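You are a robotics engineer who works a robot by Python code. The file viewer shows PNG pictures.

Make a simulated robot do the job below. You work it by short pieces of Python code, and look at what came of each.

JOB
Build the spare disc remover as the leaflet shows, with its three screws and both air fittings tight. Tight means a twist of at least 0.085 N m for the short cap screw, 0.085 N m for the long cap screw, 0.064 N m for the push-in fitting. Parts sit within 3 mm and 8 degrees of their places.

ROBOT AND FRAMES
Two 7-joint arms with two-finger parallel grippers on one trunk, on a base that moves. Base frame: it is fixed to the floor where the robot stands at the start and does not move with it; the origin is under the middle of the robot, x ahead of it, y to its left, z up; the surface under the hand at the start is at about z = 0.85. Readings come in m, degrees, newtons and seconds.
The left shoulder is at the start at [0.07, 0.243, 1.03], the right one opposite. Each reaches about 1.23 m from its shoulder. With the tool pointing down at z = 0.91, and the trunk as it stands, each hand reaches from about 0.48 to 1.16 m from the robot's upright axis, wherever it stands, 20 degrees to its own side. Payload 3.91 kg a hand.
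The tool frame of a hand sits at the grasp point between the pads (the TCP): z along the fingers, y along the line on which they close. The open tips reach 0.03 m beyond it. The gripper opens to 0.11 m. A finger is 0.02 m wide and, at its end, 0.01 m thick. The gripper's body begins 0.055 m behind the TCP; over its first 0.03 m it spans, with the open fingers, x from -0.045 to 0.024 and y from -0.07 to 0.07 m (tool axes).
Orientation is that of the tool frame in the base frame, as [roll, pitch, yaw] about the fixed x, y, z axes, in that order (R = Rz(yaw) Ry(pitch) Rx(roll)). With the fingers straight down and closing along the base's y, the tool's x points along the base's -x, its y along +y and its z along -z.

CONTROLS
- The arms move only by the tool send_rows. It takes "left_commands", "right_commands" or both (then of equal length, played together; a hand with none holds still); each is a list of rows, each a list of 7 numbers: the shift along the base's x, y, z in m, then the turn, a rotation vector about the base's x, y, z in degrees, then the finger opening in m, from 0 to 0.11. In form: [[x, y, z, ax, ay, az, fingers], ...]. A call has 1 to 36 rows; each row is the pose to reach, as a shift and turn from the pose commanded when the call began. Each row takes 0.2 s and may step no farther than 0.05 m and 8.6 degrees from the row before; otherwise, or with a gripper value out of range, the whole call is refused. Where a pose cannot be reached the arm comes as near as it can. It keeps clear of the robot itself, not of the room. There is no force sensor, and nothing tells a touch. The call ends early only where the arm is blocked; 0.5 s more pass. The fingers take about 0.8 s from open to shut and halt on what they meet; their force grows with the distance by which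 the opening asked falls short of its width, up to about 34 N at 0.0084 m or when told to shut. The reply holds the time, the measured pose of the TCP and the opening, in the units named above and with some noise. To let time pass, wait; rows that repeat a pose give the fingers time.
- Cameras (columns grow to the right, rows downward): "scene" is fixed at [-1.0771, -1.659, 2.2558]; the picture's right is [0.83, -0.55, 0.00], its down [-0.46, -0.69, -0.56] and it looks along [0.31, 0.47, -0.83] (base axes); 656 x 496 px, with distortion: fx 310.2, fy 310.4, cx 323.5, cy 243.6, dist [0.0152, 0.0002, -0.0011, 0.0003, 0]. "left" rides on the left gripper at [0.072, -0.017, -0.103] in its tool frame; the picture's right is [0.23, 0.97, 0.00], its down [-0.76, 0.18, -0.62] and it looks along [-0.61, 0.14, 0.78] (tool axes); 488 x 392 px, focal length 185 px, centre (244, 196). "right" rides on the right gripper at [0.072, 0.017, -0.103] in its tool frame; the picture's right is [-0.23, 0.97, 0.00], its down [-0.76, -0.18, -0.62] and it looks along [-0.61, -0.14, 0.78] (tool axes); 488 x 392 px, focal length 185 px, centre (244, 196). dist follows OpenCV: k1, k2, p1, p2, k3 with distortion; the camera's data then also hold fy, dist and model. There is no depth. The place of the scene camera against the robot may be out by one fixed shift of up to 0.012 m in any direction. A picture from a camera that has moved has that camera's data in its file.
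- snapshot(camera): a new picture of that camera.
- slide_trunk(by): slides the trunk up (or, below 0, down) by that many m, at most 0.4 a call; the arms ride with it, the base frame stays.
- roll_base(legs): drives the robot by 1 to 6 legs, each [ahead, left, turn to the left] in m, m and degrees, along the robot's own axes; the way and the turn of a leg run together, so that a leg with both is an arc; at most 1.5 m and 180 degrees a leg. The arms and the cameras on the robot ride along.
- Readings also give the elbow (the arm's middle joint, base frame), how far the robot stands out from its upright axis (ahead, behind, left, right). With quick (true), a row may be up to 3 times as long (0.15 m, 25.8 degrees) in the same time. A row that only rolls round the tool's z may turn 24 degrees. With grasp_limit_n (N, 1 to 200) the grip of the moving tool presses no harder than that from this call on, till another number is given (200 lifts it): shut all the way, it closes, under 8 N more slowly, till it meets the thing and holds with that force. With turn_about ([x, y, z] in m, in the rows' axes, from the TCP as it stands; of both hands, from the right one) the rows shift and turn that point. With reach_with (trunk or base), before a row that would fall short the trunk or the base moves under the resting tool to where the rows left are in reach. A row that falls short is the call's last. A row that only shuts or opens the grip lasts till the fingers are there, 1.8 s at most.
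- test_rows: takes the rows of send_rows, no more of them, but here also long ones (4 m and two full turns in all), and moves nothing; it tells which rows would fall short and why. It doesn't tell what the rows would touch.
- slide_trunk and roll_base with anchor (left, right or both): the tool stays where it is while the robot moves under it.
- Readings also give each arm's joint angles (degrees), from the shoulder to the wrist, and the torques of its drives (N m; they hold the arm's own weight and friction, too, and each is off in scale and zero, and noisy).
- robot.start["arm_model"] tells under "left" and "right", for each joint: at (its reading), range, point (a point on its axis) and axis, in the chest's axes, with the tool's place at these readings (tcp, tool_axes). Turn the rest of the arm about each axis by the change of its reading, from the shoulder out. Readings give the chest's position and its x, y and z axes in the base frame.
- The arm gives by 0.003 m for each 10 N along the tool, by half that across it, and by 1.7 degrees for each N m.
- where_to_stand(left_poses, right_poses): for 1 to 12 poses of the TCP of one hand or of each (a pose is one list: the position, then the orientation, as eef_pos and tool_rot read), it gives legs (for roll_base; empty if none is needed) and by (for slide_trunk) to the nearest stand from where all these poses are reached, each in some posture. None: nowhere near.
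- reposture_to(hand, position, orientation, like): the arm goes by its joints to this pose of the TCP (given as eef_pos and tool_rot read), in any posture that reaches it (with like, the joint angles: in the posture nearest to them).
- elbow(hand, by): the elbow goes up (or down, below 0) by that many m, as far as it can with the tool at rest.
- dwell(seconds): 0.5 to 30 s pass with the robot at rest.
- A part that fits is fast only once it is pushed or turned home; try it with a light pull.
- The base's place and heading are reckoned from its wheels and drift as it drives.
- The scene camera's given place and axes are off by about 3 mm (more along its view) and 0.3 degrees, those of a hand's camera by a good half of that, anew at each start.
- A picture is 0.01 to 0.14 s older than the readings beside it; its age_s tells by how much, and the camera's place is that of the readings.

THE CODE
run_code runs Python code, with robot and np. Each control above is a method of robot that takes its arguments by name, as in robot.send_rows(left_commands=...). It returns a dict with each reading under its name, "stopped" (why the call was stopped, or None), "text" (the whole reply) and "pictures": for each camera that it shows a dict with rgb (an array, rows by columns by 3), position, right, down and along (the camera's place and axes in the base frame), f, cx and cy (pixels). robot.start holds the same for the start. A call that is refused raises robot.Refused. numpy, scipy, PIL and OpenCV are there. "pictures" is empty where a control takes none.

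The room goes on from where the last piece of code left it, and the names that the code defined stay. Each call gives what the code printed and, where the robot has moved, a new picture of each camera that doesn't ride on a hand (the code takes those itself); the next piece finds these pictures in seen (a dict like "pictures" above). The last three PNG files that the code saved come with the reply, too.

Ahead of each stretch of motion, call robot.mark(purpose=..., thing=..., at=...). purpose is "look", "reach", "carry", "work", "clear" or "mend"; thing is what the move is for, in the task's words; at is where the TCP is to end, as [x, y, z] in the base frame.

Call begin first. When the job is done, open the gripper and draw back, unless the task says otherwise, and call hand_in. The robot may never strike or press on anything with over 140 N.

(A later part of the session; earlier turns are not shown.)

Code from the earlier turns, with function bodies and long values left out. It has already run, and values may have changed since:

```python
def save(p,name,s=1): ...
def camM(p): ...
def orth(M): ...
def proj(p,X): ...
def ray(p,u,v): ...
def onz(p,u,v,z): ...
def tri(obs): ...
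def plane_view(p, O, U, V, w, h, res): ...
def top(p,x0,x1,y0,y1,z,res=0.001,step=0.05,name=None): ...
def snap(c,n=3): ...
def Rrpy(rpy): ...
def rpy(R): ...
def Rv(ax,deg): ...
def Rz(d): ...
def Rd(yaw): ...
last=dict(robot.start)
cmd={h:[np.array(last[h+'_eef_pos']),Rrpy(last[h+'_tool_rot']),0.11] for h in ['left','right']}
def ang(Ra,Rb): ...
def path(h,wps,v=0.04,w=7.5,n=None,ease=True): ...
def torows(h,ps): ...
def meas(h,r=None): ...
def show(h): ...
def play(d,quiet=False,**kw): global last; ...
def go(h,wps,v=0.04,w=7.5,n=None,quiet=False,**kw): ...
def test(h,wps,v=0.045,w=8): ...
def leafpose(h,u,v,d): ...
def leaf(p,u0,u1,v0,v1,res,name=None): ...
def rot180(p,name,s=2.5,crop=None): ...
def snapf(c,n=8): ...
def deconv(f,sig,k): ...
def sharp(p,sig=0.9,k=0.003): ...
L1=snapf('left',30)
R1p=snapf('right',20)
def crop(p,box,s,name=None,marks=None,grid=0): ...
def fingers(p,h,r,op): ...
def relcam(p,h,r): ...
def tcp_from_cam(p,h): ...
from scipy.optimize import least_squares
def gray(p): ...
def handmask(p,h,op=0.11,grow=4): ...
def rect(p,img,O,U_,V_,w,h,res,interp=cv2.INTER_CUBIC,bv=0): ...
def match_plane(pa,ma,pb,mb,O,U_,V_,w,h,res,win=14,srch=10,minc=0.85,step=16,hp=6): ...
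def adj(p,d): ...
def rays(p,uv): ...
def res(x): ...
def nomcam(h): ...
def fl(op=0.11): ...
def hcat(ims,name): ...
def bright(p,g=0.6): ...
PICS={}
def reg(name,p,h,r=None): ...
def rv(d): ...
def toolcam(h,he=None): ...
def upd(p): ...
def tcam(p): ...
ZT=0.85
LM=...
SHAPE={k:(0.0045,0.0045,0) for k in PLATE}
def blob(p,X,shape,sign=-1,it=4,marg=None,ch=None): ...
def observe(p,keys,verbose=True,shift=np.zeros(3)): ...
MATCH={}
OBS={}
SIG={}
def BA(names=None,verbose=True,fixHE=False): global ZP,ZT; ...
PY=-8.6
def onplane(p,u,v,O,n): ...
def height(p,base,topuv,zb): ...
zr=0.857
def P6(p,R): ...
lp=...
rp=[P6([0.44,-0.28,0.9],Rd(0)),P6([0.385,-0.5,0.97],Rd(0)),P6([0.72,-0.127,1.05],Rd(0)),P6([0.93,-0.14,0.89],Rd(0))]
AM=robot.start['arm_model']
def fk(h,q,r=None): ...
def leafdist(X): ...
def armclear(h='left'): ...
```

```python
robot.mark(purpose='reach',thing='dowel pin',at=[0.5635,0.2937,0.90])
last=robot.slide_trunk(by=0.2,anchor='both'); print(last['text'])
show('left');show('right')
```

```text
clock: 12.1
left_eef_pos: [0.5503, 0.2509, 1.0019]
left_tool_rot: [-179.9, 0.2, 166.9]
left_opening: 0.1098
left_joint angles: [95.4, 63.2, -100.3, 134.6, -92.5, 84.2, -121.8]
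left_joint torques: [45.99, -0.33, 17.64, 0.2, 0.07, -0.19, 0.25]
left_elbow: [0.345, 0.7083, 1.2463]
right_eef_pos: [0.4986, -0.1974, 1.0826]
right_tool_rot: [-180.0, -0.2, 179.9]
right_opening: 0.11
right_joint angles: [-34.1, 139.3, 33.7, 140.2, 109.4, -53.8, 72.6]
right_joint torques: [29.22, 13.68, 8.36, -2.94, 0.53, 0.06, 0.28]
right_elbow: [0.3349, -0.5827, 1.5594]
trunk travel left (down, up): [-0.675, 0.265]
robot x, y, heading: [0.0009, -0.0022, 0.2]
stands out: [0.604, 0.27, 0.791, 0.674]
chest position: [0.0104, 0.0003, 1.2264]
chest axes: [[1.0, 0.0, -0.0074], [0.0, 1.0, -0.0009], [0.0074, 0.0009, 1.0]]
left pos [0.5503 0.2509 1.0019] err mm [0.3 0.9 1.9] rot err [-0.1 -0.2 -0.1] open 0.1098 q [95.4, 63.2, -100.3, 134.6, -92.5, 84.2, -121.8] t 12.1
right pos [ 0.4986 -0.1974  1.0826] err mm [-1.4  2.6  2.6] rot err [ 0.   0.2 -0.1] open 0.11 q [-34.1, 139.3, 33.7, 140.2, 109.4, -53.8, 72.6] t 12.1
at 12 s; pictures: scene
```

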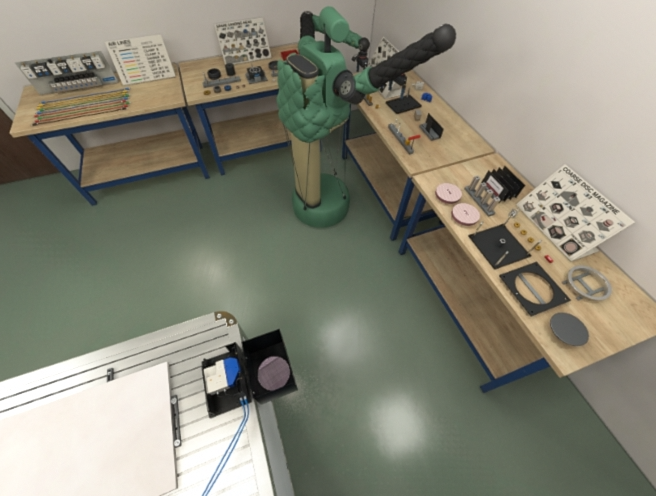

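```python
EX=Rz(PY)[:,0];EY=Rz(PY)[:,1];EZ=np.array([0,0,1.])
Robs=Rv(EX,25)@Rd(90+PY)
tgt=np.array([0.69,-0.045,0.87])
pobs=tgt-EY*0.165+EZ*0.105
PIN={'A':[0.5263,0.1446],'B':[0.5385,0.194],'C':[0.5505,0.2438],'D':[0.5635,0.2937]}
RP=Rd(PY)
def look(h,name,n=None):
    p=snapf(h,n or (24 if h=='left' else 12)); return reg(name,p,h,last)
test('right',[(pobs+[0,-0.01,0.03],Robs),(pobs,Robs)])
ph=np.r_[PIN['C'],0.924]
robot.mark(purpose='reach',thing='dowel pin',at=list(ph-[0,0,.025]))
play({'left':path('left',[(ph,RP,0.03)],v=0.02),'right':path('right',[(pobs+[0,-0.01,0.03],Robs),(pobs,Robs)])})
L2=look('left','L2'); R2p=look('right','R2')
rot180(L2,'l.png',3,(0,0,488,240)); rot180(R2p,'r.png',3,(0,0,488,240))
```

```text
every row is in reach
left pos [0.551  0.2434 0.9268] err mm [ 0.5 -0.4  2.8] rot err [ 0.2 -0.  -0. ] open 0.0302 q [88.9, 61.3, -103.2, 133.1, -100.8, 80.1, -115.9] t 15.3
right pos [ 0.6648 -0.206   0.9762] err mm [-0.5  2.1  1.2] rot err [-0.1  0.2  0.1] open 0.11 q [-56.0, 131.0, 38.0, 120.8, 112.8, -35.6, -32.6] t 15.3
at 15 s; pictures: scene, l.png, r.png
```

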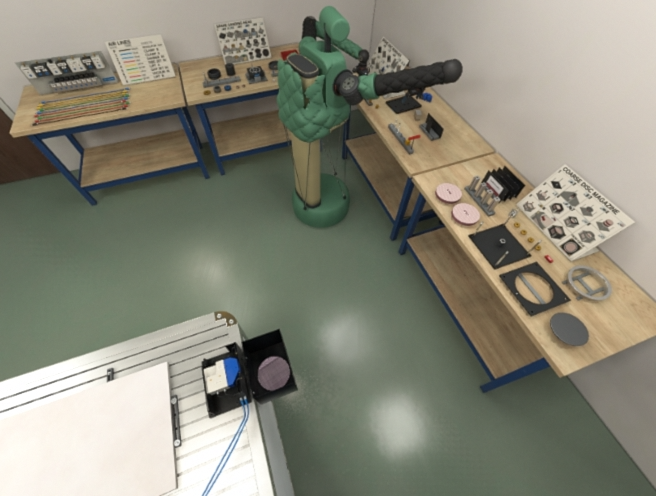

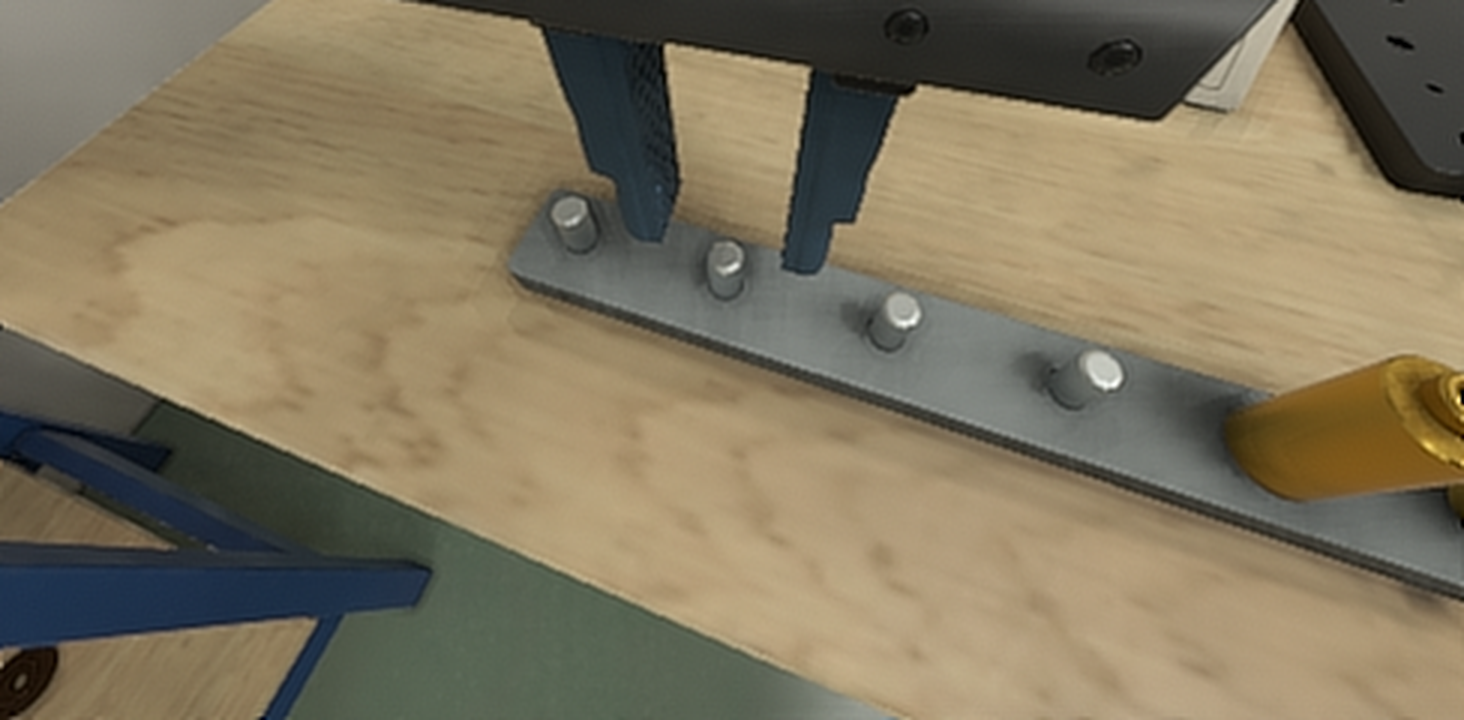

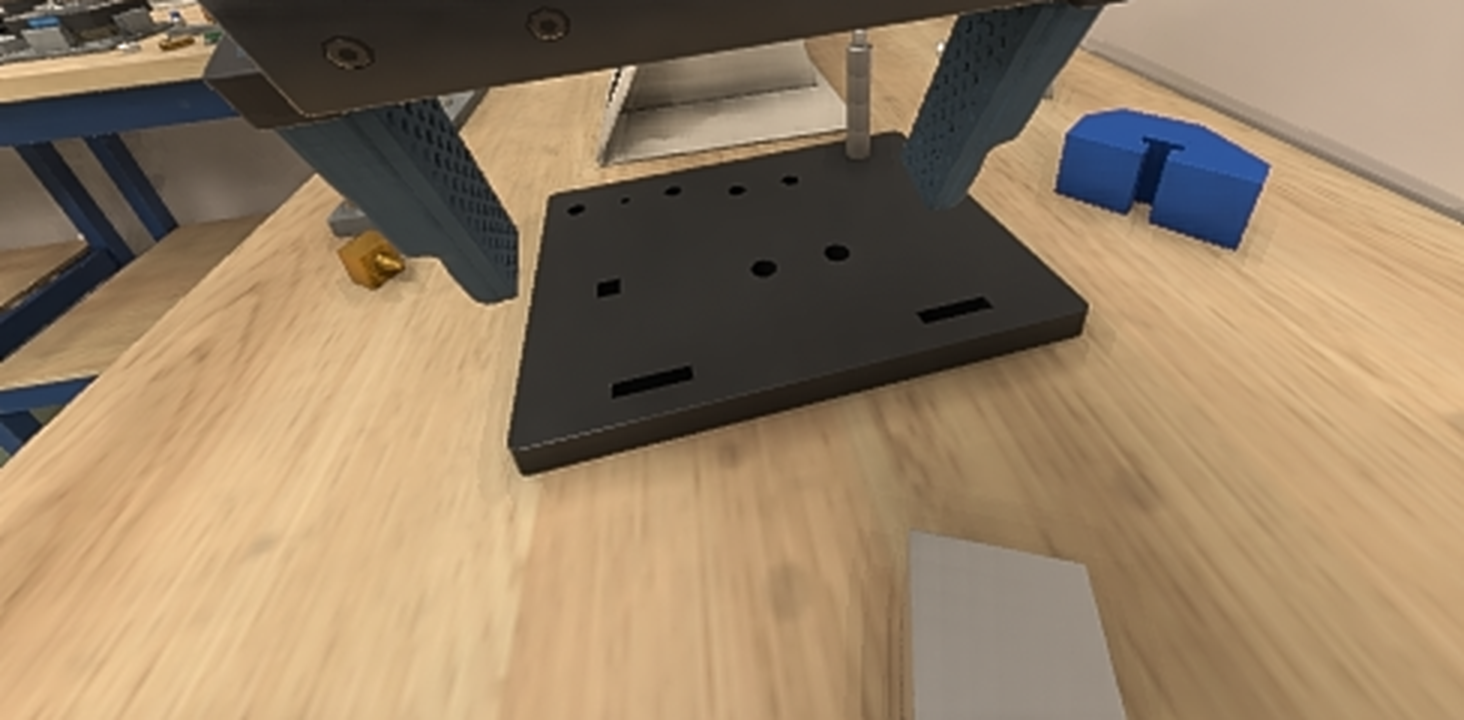

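```python
observe(R2p,'H1 H2 H3 H4 H5 Q S1 S2 W1 W2'.split())
def tabmatch(a,b,O,w,h,res=0.001,**kw):
    pa,pb=PICS[a],PICS[b]
    m=match_plane(pa,handmask(pa,pa['h'],pa['op']),pb,handmask(pb,pb['h'],pb['op']),[O[0],O[1],ZT],[0,-1,0],[-1,0,0],w,h,res,**kw); return m
m=tabmatch('L1','L2',[0.72,0.5],0.5,0.26,res=0.0008,srch=6,minc=0.85)
Xs=np.array([onz(L1,*x[:2],ZT) for x in m]); dr=(Xs[:,:2]-PIN['C'])@np.array([0.971,-0.239])
m=m[(abs(dr)>0.032)&(dr>-0.065)]; print(len(m)); MATCH[('L1','L2','table')]=m
OBS[('L1','SB')]=np.array([20.3,84.2]);OBS[('R1','SB')]=np.array([443,71.3]);OBS[('L1','SA')]=np.array([81.7,98.5]);OBS[('R1','SA')]=np.array([483.5,71.5])
LM['SB']=np.array([0.5018,0.0502,0.914]);LM['SA']=np.array([0.5133,0.0986,0.914]);SIG.update(SA=0.6,SB=0.6)
BA(verbose=2)
def circ(c,r,n=24,R=np.eye(3)):
    a=np.linspace(0,2*np.pi,n+1); return np.array(c)+np.c_[r*np.cos(a),r*np.sin(a),0*a]@R.T
def cyl(p,xy,r,zs): return [proj(p,circ([xy[0],xy[1],z],r)) for z in zs]
mk=lambda p:sum([cyl(p,PIN[k],0.004,[0.860,0.879]) for k in PIN],[])
crop(L2,(105,90,315,185),7,'l.png',mk(L2),10); crop(L1,(135,85,305,160),9,'a.png',mk(L1),10)
```

```text
R2 H1 [-0.5  1.1] dia 9.1 q 0.03
R2 H2 [-0.5  1.4] dia 9.2 q 0.03
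R2 H3 [-0.8  2. ] dia 9.1 q 0.03
R2 H4 [-0.3  1.9] dia 5.9 q 0.03
R2 H5 [-0.1  2. ] dia 9.2 q 0.04
R2 Q [0.1 1.8] dia 11.2 q 0.02
R2 S1 [-0.6  1. ] dia 11.6 q 0.03
R2 S2 [0.2 1.5] dia 11.4 q 0.02
R2 W1 [-0.4  1.2] dia 15.4 q 0.05
R2 W2 [-0.5  1.8] dia 15.5 q 0.05
62
fing left [ 0.08 -0.05  0.16  0.04  0.07 -0.07 -0.36  0.22]
fing right [-0.02  0.15  0.01 -0.08 -0.06  0.11 -0.02 -0.2 ]
L0 [ 0.02 -0.41  0.22  0.04  0.01  0.03] {'H1': [-0.01, 0.0], 'H2': [-0.02, 0.01], 'S1': [-0.01, 0.0], 'W1': [-0.02, -0.04]}
R0 [-0.17  0.18 -0.09  0.04  0.03 -0.  ] {'S1': [-0.03, 0.07], 'W1': [0.09, 0.03]}
L1 [-0.32  0.04  0.2  -0.02  0.02  0.05] {'H4': [-0.03, -0.06], 'H5': [-0.01, 0.03], 'Q': [0.04, 0.09], 'S2': [-0.02, -0.0], 'SB': [0.02, -0.28], 'SA': [0.02, -0.31]}
R1 [ 0.47  0.61  0.29 -0.01 -0.04 -0.  ] {'H1': [-0.06, -0.02], 'H2': [0.02, -0.04], 'S1': [0.07, 0.01], 'S2': [0.02, 0.03], 'Q': [0.02, 0.0], 'W2': [0.13, -0.09], 'SB': [0.06, 0.4], 'SA': [0.07, 0.41]}
LA [-0.36  0.04 -0.59 -0.09  0.01  0.02] {'S1': [0.03, -0.06]}
LC [-0.51  1.15  0.29  0.03 -0.02 -0.04] {'S1': [-0.06, 0.01], 'H3': [0.02, -0.04]}
R2 [ 0.28 -0.55 -0.07 -0.01 -0.03 -0.  ] {'H1': [0.02, 0.08], 'H2': [-0.01, 0.02], 'H3': [-0.03, -0.05], 'H4': [-0.05, 0.07], 'H5': [0.03, 0.01], 'Q': [0.07, -0.09], 'S1': [0.01, 0.03], 'S2': [0.0, 0.01], 'W1': [-0.05, 0.0], 'W2': [-0.06, -0.08]}
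LA LB leaf 49 rms 0.11
LB LC leaf 43 rms 0.23
LA LC leaf 13 rms 0.20
L0 LA leaf 36 rms 0.26
L0 LB leaf 40 rms 0.33
L0 R0 table 9 rms 0.12
R0 R1 table 14 rms 0.08
L1 L2 table 62 rms 0.14
HE {'left': array([-1.03,  0.05,  1.65,  0.07, -0.13,  0.07]), 'right': array([ 1.47, -1.18, -0.69,  0.11,  0.03, -0.07])} sd [0.27 0.24 0.53 0.07 0.09 0.06 0.26 0.24 0.52 0.07 0.09 0.07]
{'zp': np.float64(863.34), 'zt': np.float64(847.71), 'tip': np.float64(29.51), 'hw': np.float64(9.22), 'l0': np.float64(-4.45), 'l1': np.float64(-4.7), 'l2': np.float64(-16.84)} [0.62 0.73 0.48 0.08 0.71 1.42 1.71]
H1 [746.1 -61.7 863.3] [0.44 0.41 0.62]
H2 [714.6 -56.6 863.3] [0.42 0.4  0.62]
H3 [681.  -39.3 863.3] [0.42 0.54 0.62]
H4 [653.2 -35.  863.3] [0.45 0.48 0.62]
H5 [625.5 -30.7 863.3] [0.43 0.48 0.62]
Q [ 632.2 -104.7  863.3] [0.4  0.43 0.62]
S1 [ 737.6 -130.1  863.3] [0.43 0.39 0.62]
S2 [ 702.1 -124.6  863.3] [0.44 0.42 0.62]
SA [513.6  98.8 914.7] [0.49 0.61 0.83]
SB [502.1  50.4 914.8] [0.47 0.64 0.79]
W1 [ 761.7 -182.5  863.3] [0.46 0.4  0.62]
W2 [ 639.6 -163.6  863.3] [0.41 0.42 0.62]
at 15 s; pictures: l.png, a.png
```

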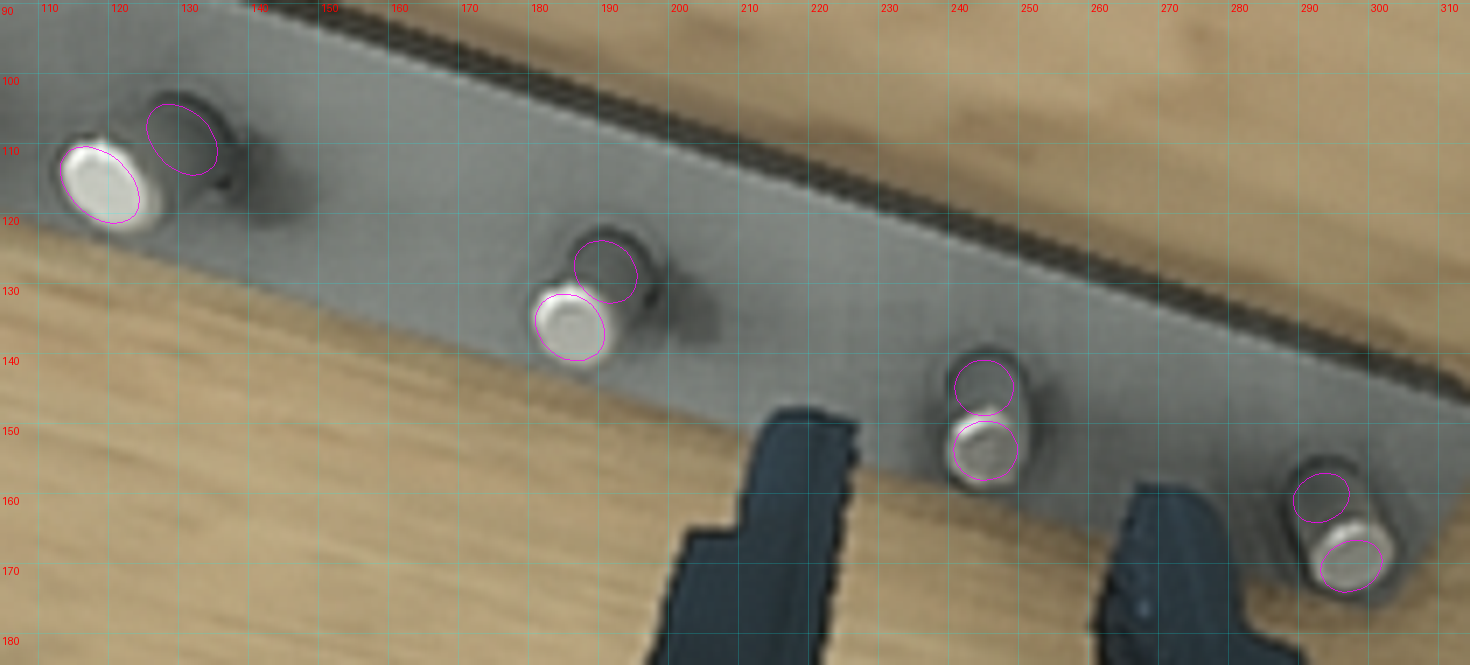

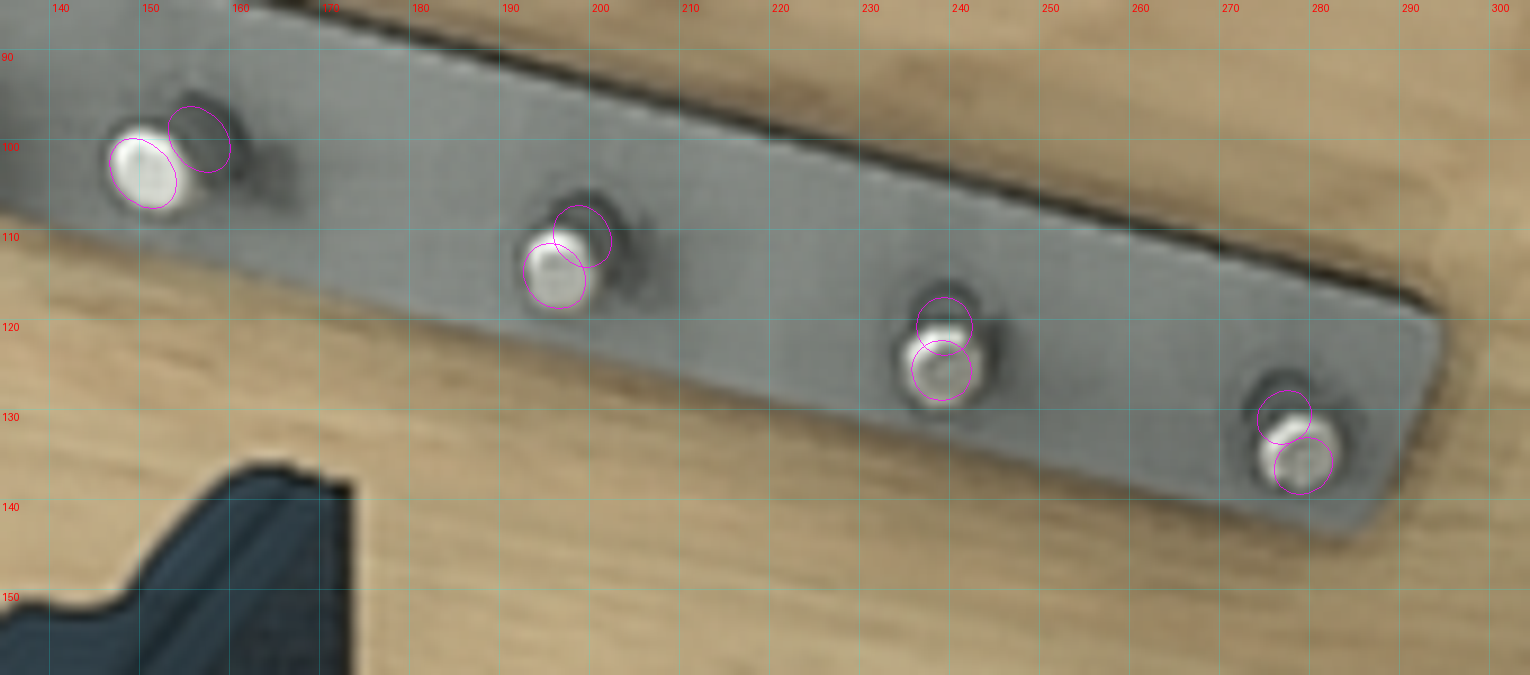

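```python
for k,a,b in zip('ABCD',[(119.6,116.1),(186.4,136.0),(245.4,153.6),(297.8,169.3)],[(151.2,103.5),(196.7,114.7),(239.3,125.2),(279.0,134.8)]):
    print(k,tri([(L2,*a),(L1,*b)]),onz(L2,*a,0.878))
print('tool now',L2['t'],'cmd',cmd['left'][0])
for k,a in zip('ABCD',[(131.3,109),(191.9,127.8),(245.6,144.3),(293.7,159.7)]): print(k,'base',onz(L2,*a,0.860))
```

```text
A (array([0.52536909, 0.14689007, 0.88178635]), [array([-0., -0.]), array([0., 0.])]) [0.52661181 0.14458143 0.878     ]
B (array([0.53719056, 0.1952171 , 0.88151362]), [array([0.2, 0. ]), array([-0.1, -0. ])]) [0.53858037 0.19409316 0.878     ]
C (array([0.54964611, 0.24392437, 0.87994055]), [array([ 0.1, -0.1]), array([-0.1,  0. ])]) [0.55064588 0.24391483 0.878     ]
D (array([0.56044631, 0.29240996, 0.88216742]), [array([ 0., -0.]), array([-0.,  0.])]) [0.56283918 0.29398327 0.878     ]
tool now [0.55103968 0.24278857 0.92652222] cmd [0.5505 0.2438 0.924 ]
A base [0.52581698 0.14534028 0.86      ]
B base [0.53788269 0.19481011 0.86      ]
C base [0.54977833 0.2442201  0.86      ]
D base [0.5623792  0.29389848 0.86      ]
at 15 s; pictures: none, as the robot has not moved
```

```python
PIN={'A':[0.5258,0.1457],'B':[0.5378,0.1948],'C':[0.5499,0.2441],'D':[0.5619,0.2934]}
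OFF={'left':L2['t']-cmd['left'][0],'right':R2p['t']-cmd['right'][0]}
def to(h,p): return np.array(p,float)-OFF[h]
def grip(h,g,quiet=False,**kw): return play({h:[(cmd[h][0],cmd[h][1],g)]},quiet=quiet,**kw)
pg=np.r_[PIN['C'],0.8985]
robot.mark(purpose='reach',thing='dowel pin',at=list(pg))
go('left',[(to('left',pg),RP,0.022)],v=0.014)
grip('left',0.0)
L3=look('left','L3')
print(L3['t']-pg)
mk=lambda p:sum([cyl(p,PIN[k],0.005,[0.860,0.880]) for k in PIN],[])
crop(bright(L3),(150,110,330,215),8,'l.png',mk(L3),10)
```

```text
left pos [0.551  0.2442 0.899 ] err mm [ 1.6 -0.9  3. ] rot err [-0.  -0.1 -0.1] open 0.0219 q [88.1, 61.0, -105.7, 132.4, -103.1, 77.7, -115.8] t 17.0
left pos [0.5485 0.245  0.8981] err mm [-0.9 -0.1  2.1] rot err [-0.1  0.  -0.1] open 0.0085 q [88.0, 61.0, -105.7, 132.4, -103.1, 77.7, -115.8] t 17.6
[-0.00065161  0.0003388  -0.00068737]
at 18 s; pictures: scene, l.png
```

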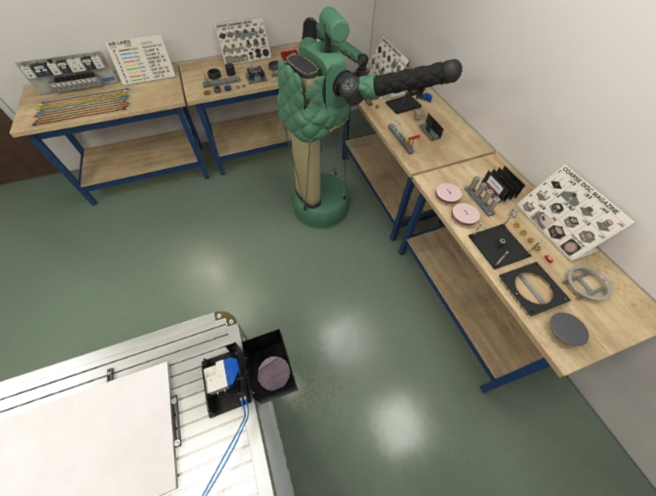

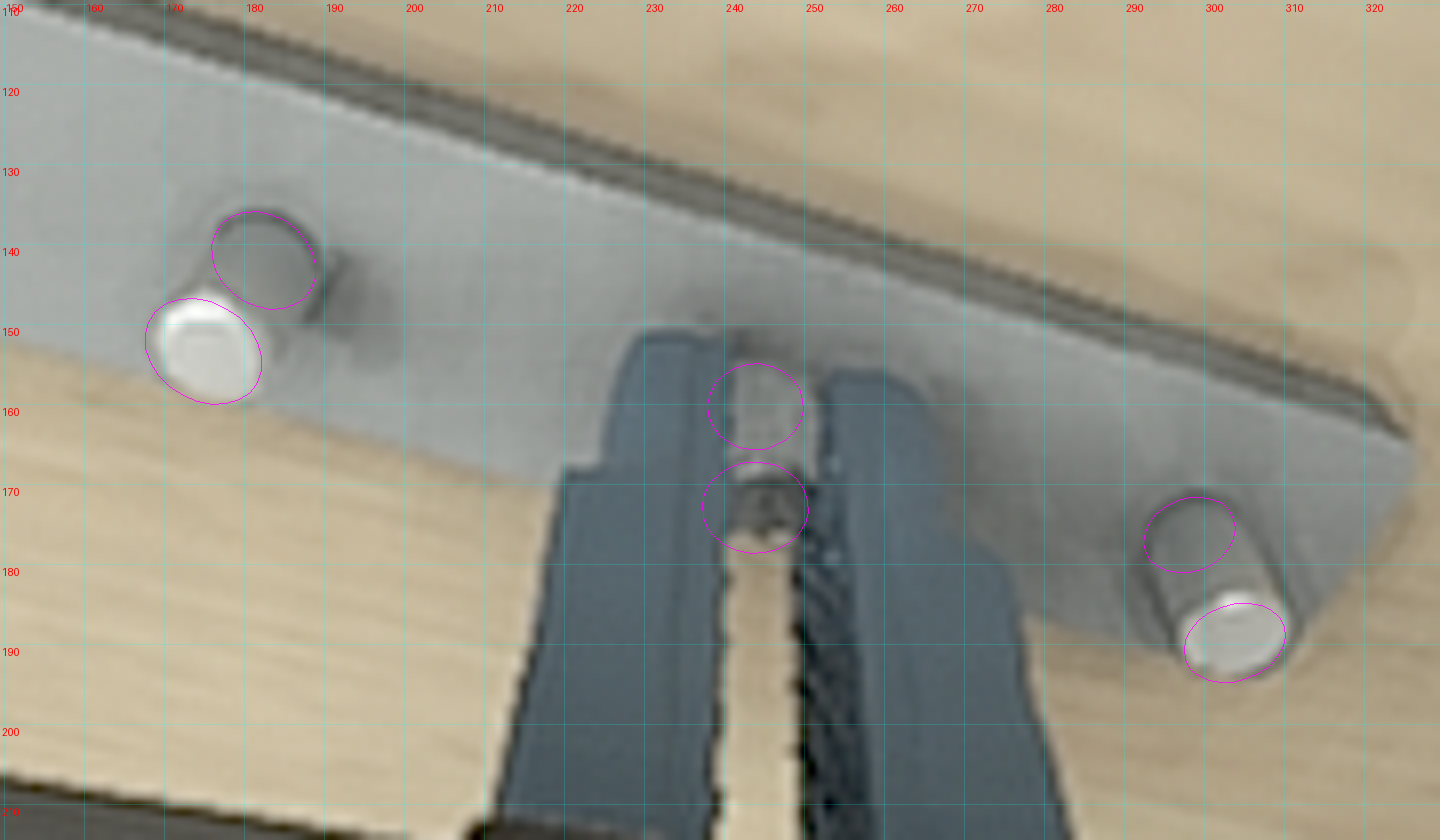

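```python
c0=cmd['left'][0].copy()
ph=np.r_[LM['H1'][:2],0.9186]
robot.mark(purpose='carry',thing='dowel pin',at=list(ph-[0,0,0.017]))
ps=path('left',[(c0+[0,0,0.022],)],v=0.011,ease=False)
sv=list(cmd['left']); cmd['left']=list(ps[-1])
ps+=path('left',[(c0+[0.01,-0.03,0.045],),([0.59,0.06,0.95],),([0.62,-0.03,0.945],),([0.68,-0.058,0.935],),(to('left',ph),)],v=0.035); cmd['left']=sv
play({'left':ps}); armclear()
L4=look('left','L4'); R3=look('right','R3')
rot180(L4,'l.png',3,(0,0,488,240)); crop(bright(R3),(170,130,330,240),9,'r.png')
```

```text
left pos [ 0.7444 -0.061   0.9185] err mm [-1.2 -0.3  2.4] rot err [-0.  -0.1 -0.1] open 0.0085 q [87.5, 22.1, -98.8, 98.4, -94.3, 80.5, -111.9] t 22.2
leaflet to forearm axis 0.068, hand axis 0.074
at 22 s; pictures: scene, l.png, r.png
```

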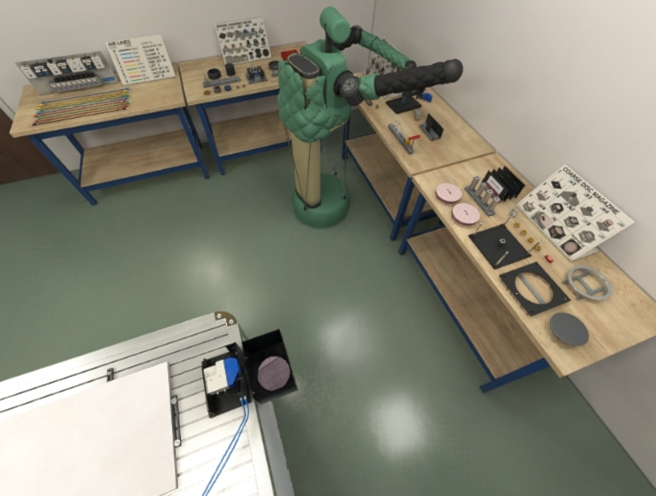

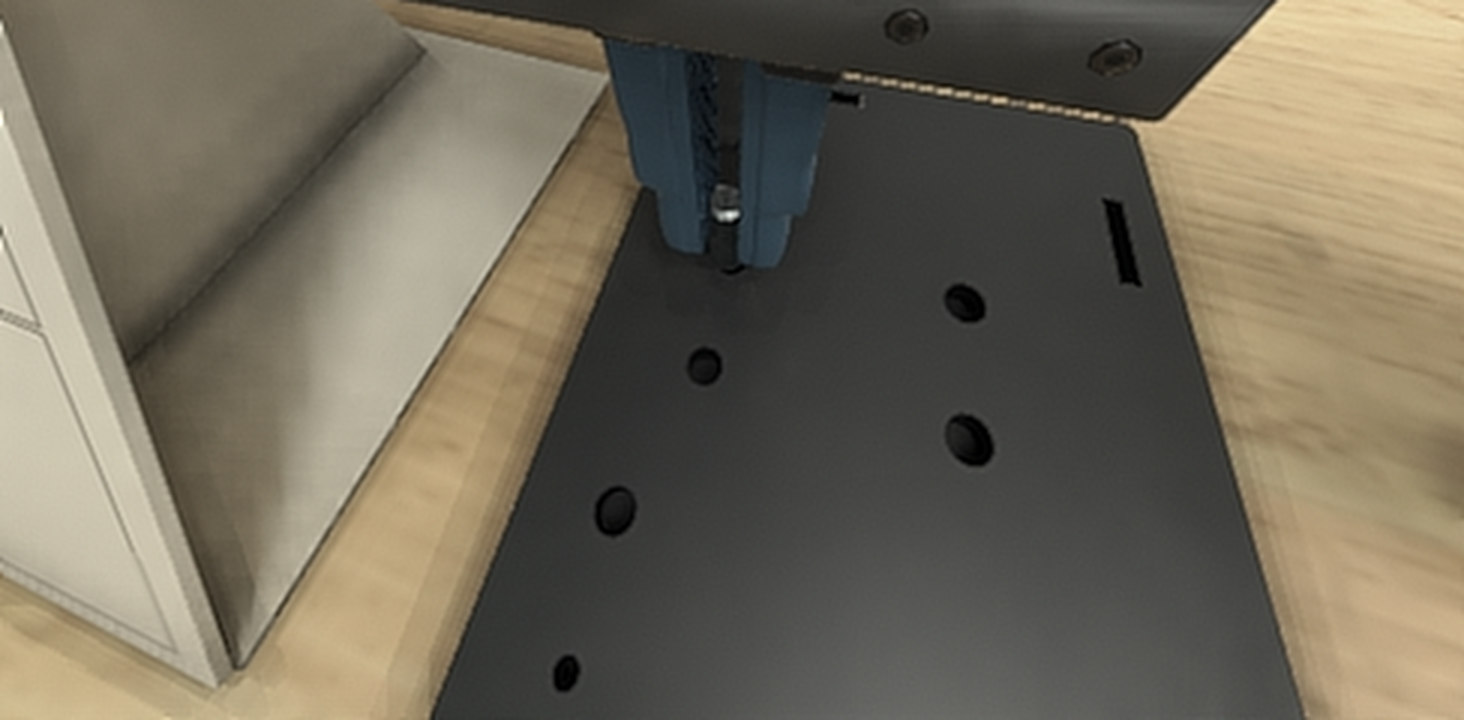

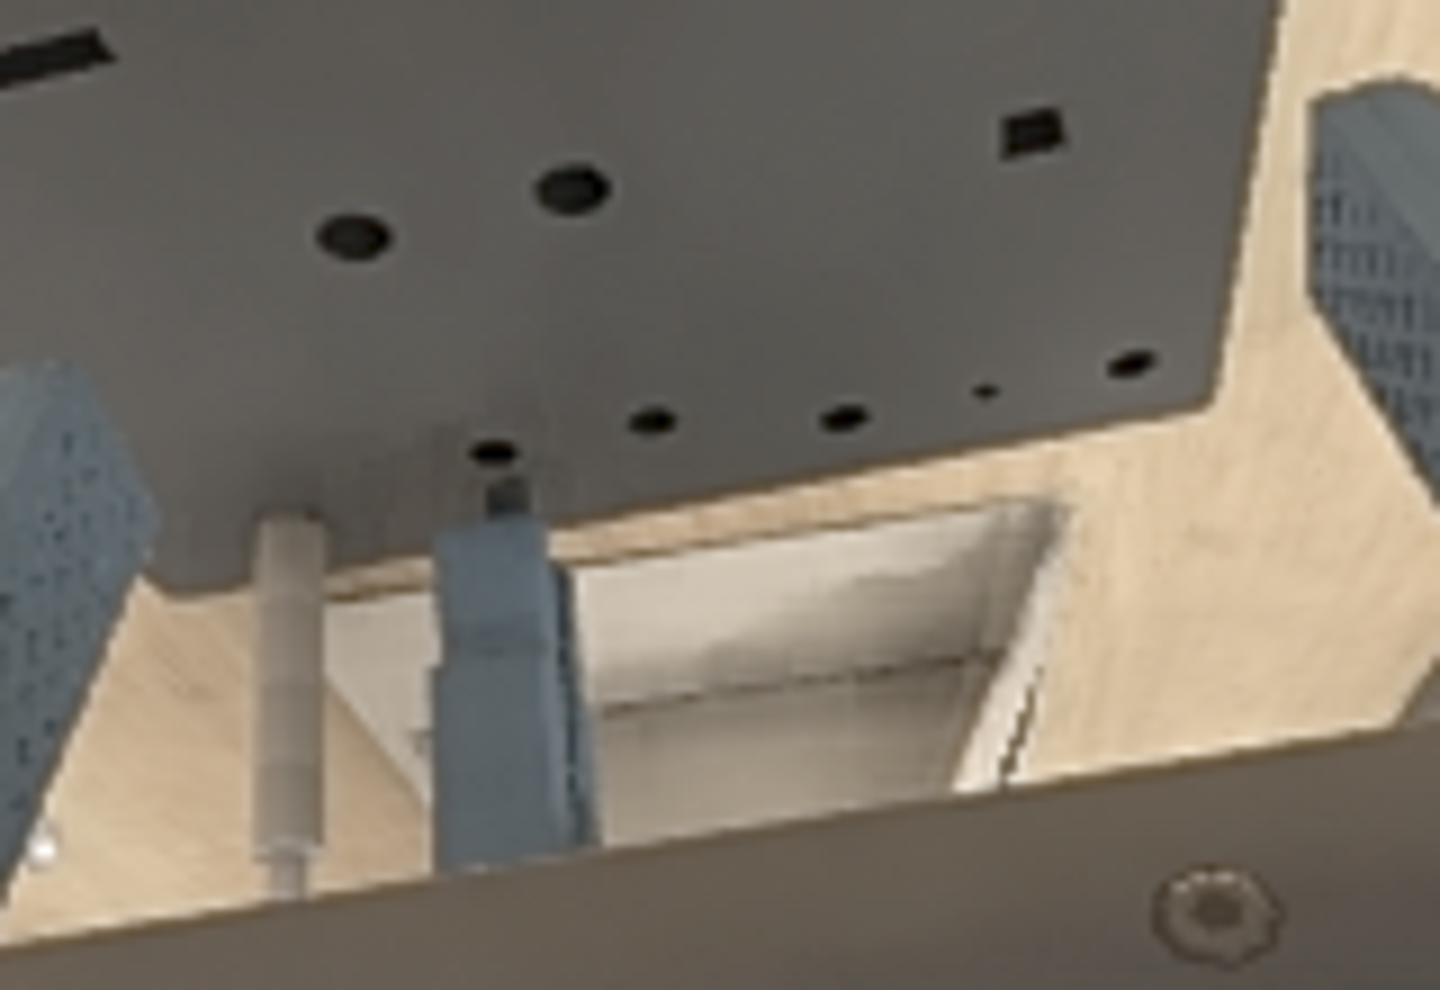

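```python
def locate(p,keys,verbose=True,qmax=0.15,extra=None):
    n=p['name']
    for rnd in range(2):
        ob={}
        for k in keys:
            uv=proj(p,LM[k])
            if not(3<uv[0]<484 and 3<uv[1]<300): continue
            b=blob(p,LM[k],SHAPE[k])
            if b is None or b[3]>qmax or np.linalg.norm(b[0]-LM[k])>0.006:
                if verbose and rnd: print(' skip',k,None if b is None else round(b[3],2))
                continue
            ob[k]=b[1]
        ob.update(extra or {})
        def f(d):
            p['d']=d.copy(); upd(p)
            return np.r_[d/([0.8]*3+[.08]*3),((proj(p,np.array([LM[k] for k in ob]))-np.array(list(ob.values())))/np.array([SIG.get(k,0.12) for k in ob])[:,None]).ravel()]
        s=least_squares(f,p['d'],loss='soft_l1',f_scale=2); f(s.x)
    for k in ob: OBS[(n,k)]=ob[k]
    e=proj(p,np.array([LM[k] for k in ob]))-np.array(list(ob.values()))
    if verbose: print(n,'d',np.round(p['d'],2),'t',np.round(p['t']*1000,1),{k:round(float(np.hypot(*v)),2) for k,v in zip(ob,e)})
    return p
locate(L4,'H2 H3 H4 S1 S2 W1'.split()); locate(R3,'H2 H3 H4 H5 Q S1 S2 W1 W2'.split())
def tcyl(p,q,xy,r,zs): return [proj(p,q['t']+circ([xy[0],xy[1],z],r)@q['R'].T) for z in zs]
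def tfing(p,q,op):
    return [proj(p,q['t']+np.array([[sx*.0092,s*(op/2+dy),z] for sx,z in[(1,0),(1,.0295),(-1,.0295),(-1,0)]])@q['R'].T) for s in(-1,1) for dy in (0,0.008)]
def stretch(p,lo,hi):
    q=dict(p); q['rgb']=np.clip((p['rgb'].astype(float)-lo)/(hi-lo)*255,0,255).astype(np.uint8); return q
H=lambda p,k,r=0.0046:[proj(p,circ(LM[k],r))]
hcat([crop(stretch(L4,0,130),(225,135,270,190),16,None,tcyl(L4,L4,[0,0],0.0045,[0.0185,0.047])+H(L4,'H1'),5),crop(stretch(R3,0,130),(208,170,248,210),20,None,tcyl(R3,L4,[0,0],0.0045,[0.047])+H(R3,'H1')+tfing(R3,L4,0.0085),5)],'a.png')
hcat([crop(stretch(L4,0,130),(225,135,270,190),16),crop(stretch(R3,0,130),(208,170,248,210),20)],'b.png')
print(np.round((LM['H1']-L4['t'])*1000,1))
```

```text
L4 d [ 0.12 -0.17  0.69 -0.07 -0.03 -0.01] t [744. -61. 918.] {'H2': 0.25, 'H3': 0.28, 'H4': 0.1, 'S1': 0.18, 'S2': 0.33, 'W1': 0.13}
R3 d [ 0.73 -1.23  0.12 -0.04 -0.06 -0.06] t [ 664.5 -209.1  976. ] {'H2': 0.04, 'H3': 0.21, 'H4': 0.04, 'H5': 0.05, 'Q': 0.37, 'S1': 0.01, 'S2': 0.14, 'W1': 0.04, 'W2': 0.04}
[  2.1  -0.7 -54.7]
at 22 s; pictures: a.png, b.png
```

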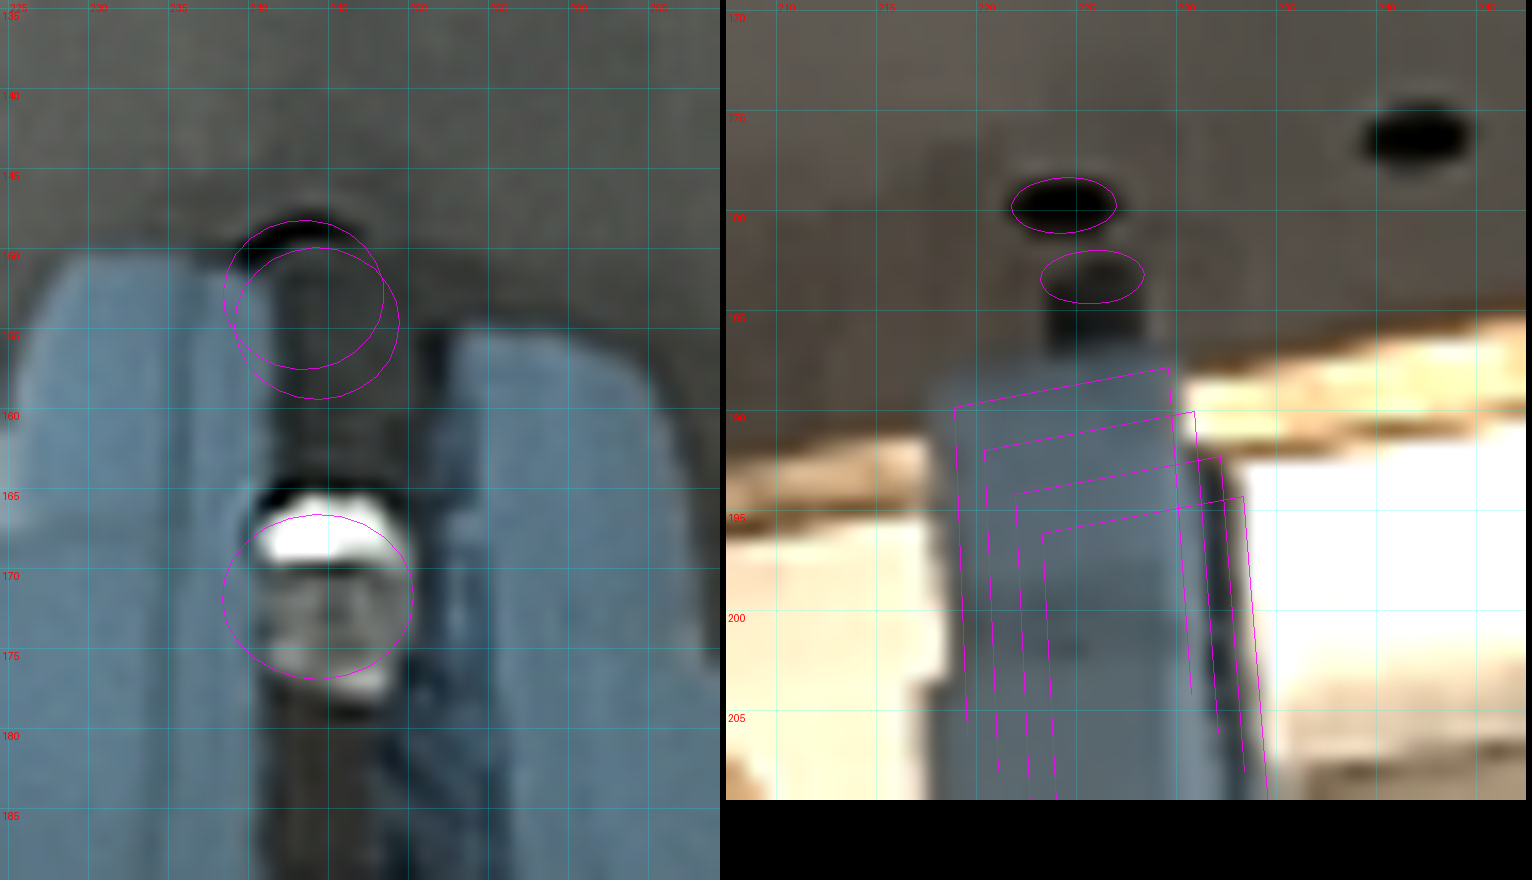

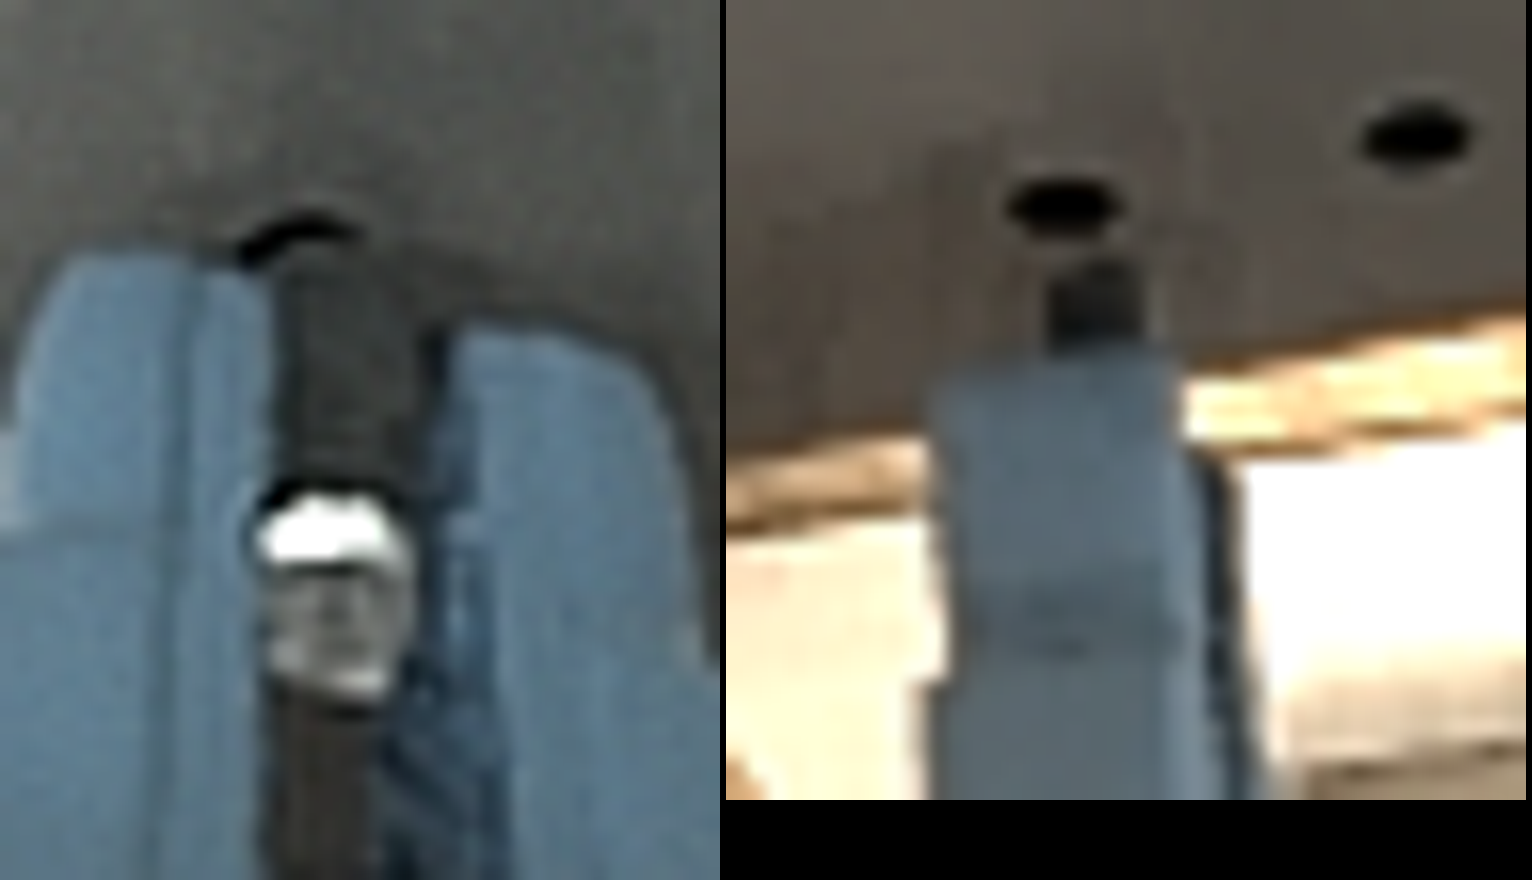

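```python
def setoff(p): OFF[p['h']]=p['t']-cmd[p['h']][0]; return np.round(OFF[p['h']]*1000,1)
print(setoff(L4))
pt=np.r_[LM['H1'][:2],0.9118]
go('left',[(to('left',pt),)],n=2)
L5=look('left','L5'); R4=look('right','R4')
locate(L5,'H2 H3 H4 S1 S2 W1'.split()); locate(R4,'H2 H3 H4 H5 Q S1 S2 W1 W2'.split())
print(np.round((LM['H1']-L5['t'])*1000,1),setoff(L5))
hcat([crop(stretch(L5,0,130),(225,135,270,190),16),crop(stretch(R4,0,130),(208,170,248,210),20,None,tcyl(R4,L5,[0,0],0.0045,[0.0465])+H(R4,'H1'))],'b.png')
```

```text
[-1.6 -0.3  2. ]
left pos [ 0.7487 -0.0601  0.9119] err mm [1.  1.2 2.1] rot err [ 0. -0. -0.] open 0.0085 q [87.2, 21.9, -98.9, 97.8, -94.5, 80.2, -112.3] t 22.9
 skip H4 0.25
L5 d [-1.14  0.2  -0.2  -0.12 -0.06 -0.13] t [747.3 -61.1 911.9] {'H2': 0.33, 'H3': 0.18, 'S1': 0.16, 'S2': 0.24, 'W1': 0.2}
R4 d [ 0.68 -1.25  0.19 -0.05 -0.06 -0.06] t [ 664.7 -209.2  975.9] {'H2': 0.05, 'H3': 0.16, 'H4': 0.08, 'H5': 0.09, 'Q': 0.23, 'S1': 0.02, 'S2': 0.16, 'W1': 0.03, 'W2': 0.07}
[ -1.2  -0.6 -48.5] [-0.4  0.3  2. ]
at 23 s; pictures: scene, b.png
```

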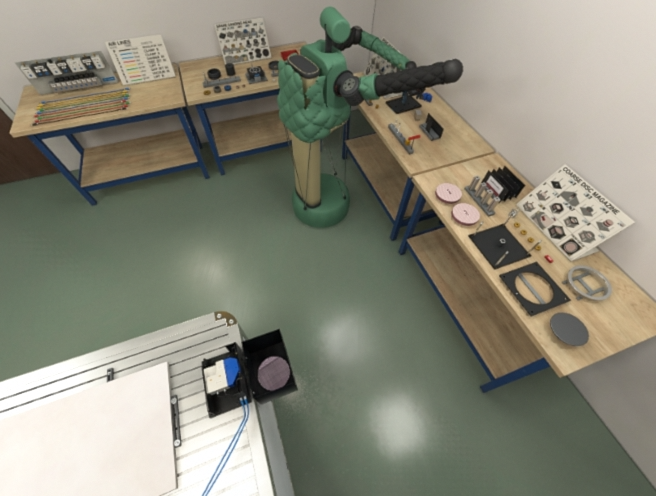

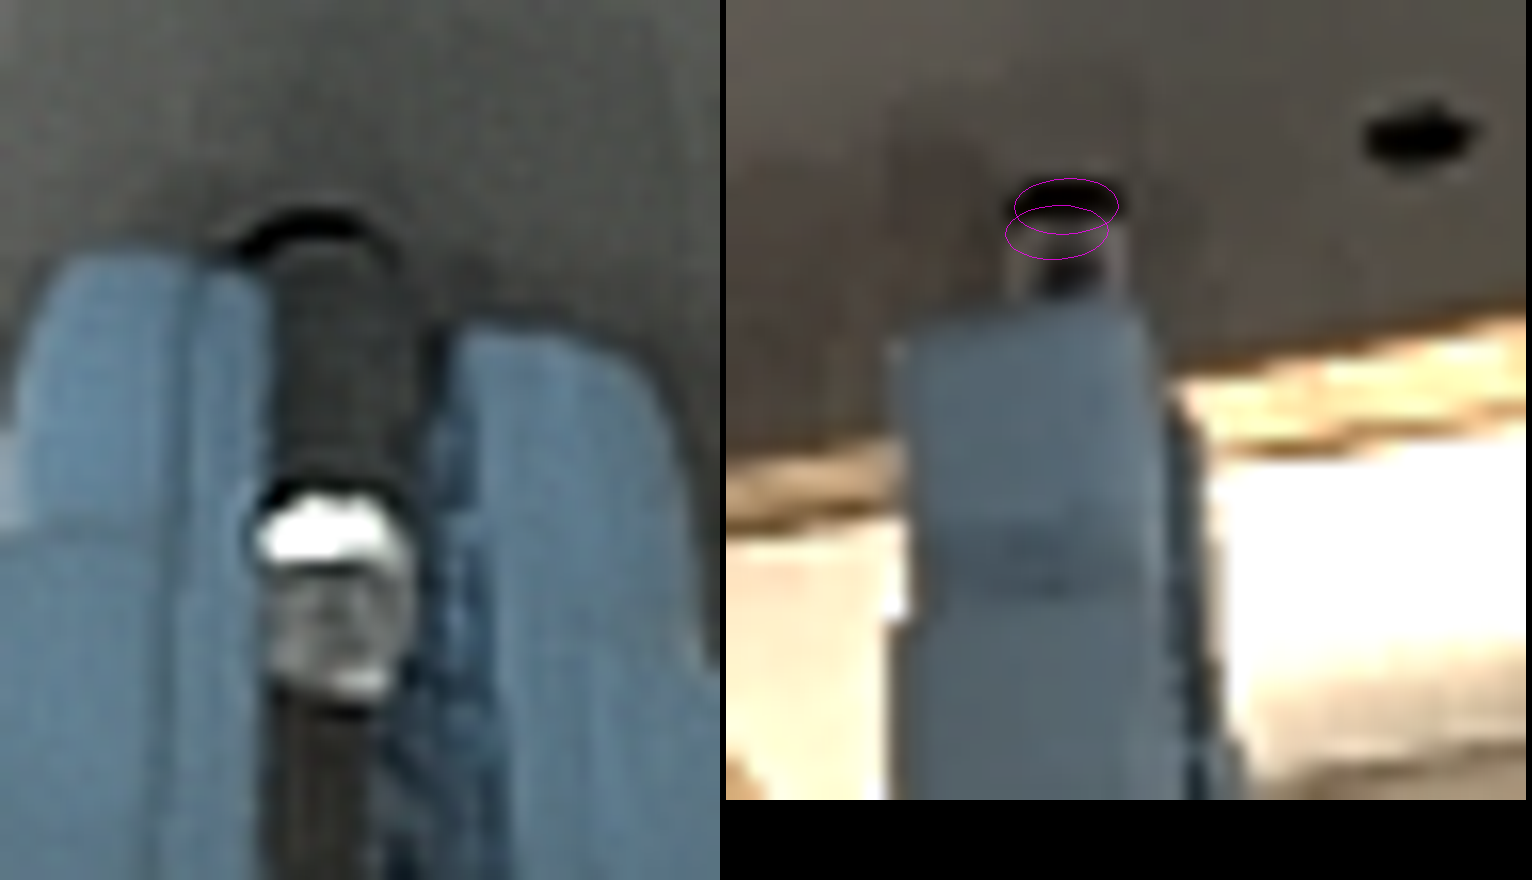

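```python
c=cmd['left'][0]+np.array([-0.0009,-0.0005,0])
tq0=np.array(last['left_joint torques'])
go('left',[(c-[0,0,0.001],),(c-[0,0,0.0153],)],n=5)
print(np.array(last['left_joint torques'])-tq0)
L6=look('left','L6'); R5=look('right','R5')
locate(L6,'H2 H3 S1 S2 W1'.split()); locate(R5,'H2 H3 H4 H5 Q S1 S2 W1 W2'.split())
print(np.round((LM['H1']-L6['t'])*1000,1),np.round((L6['t']-cmd['left'][0])*1000,1))
hcat([crop(stretch(L6,0,130),(225,135,270,190),16),crop(stretch(R5,0,130),(208,170,248,210),20,None,H(R5,'H1'))],'b.png')
```

```text
left pos [ 0.7458 -0.062   0.897 ] err mm [-1.  -0.2  2.5] rot err [-0.  -0.2 -0.1] open 0.0085 q [86.3, 21.8, -99.4, 97.5, -95.5, 79.4, -112.2] t 24.2
[-4.49  0.12 -2.16  0.51  0.46  0.47 -0.1 ]
L6 d [-0.41  0.25  1.03 -0.14 -0.05 -0.09] t [746.4 -61.9 898.5] {'H2': 0.29, 'H3': 0.13, 'S1': 0.16, 'S2': 0.15, 'W1': 0.16}
R5 d [ 0.72 -1.16  0.12 -0.03 -0.06 -0.06] t [ 664.4 -209.2  976.1] {'H2': 0.08, 'H3': 0.17, 'H4': 0.1, 'H5': 0.07, 'Q': 0.33, 'S1': 0.04, 'S2': 0.13, 'W1': 0.03, 'W2': 0.03}
[ -0.3   0.2 -35.1] [-0.4 -0.   3.9]
at 24 s; pictures: scene, b.png
```

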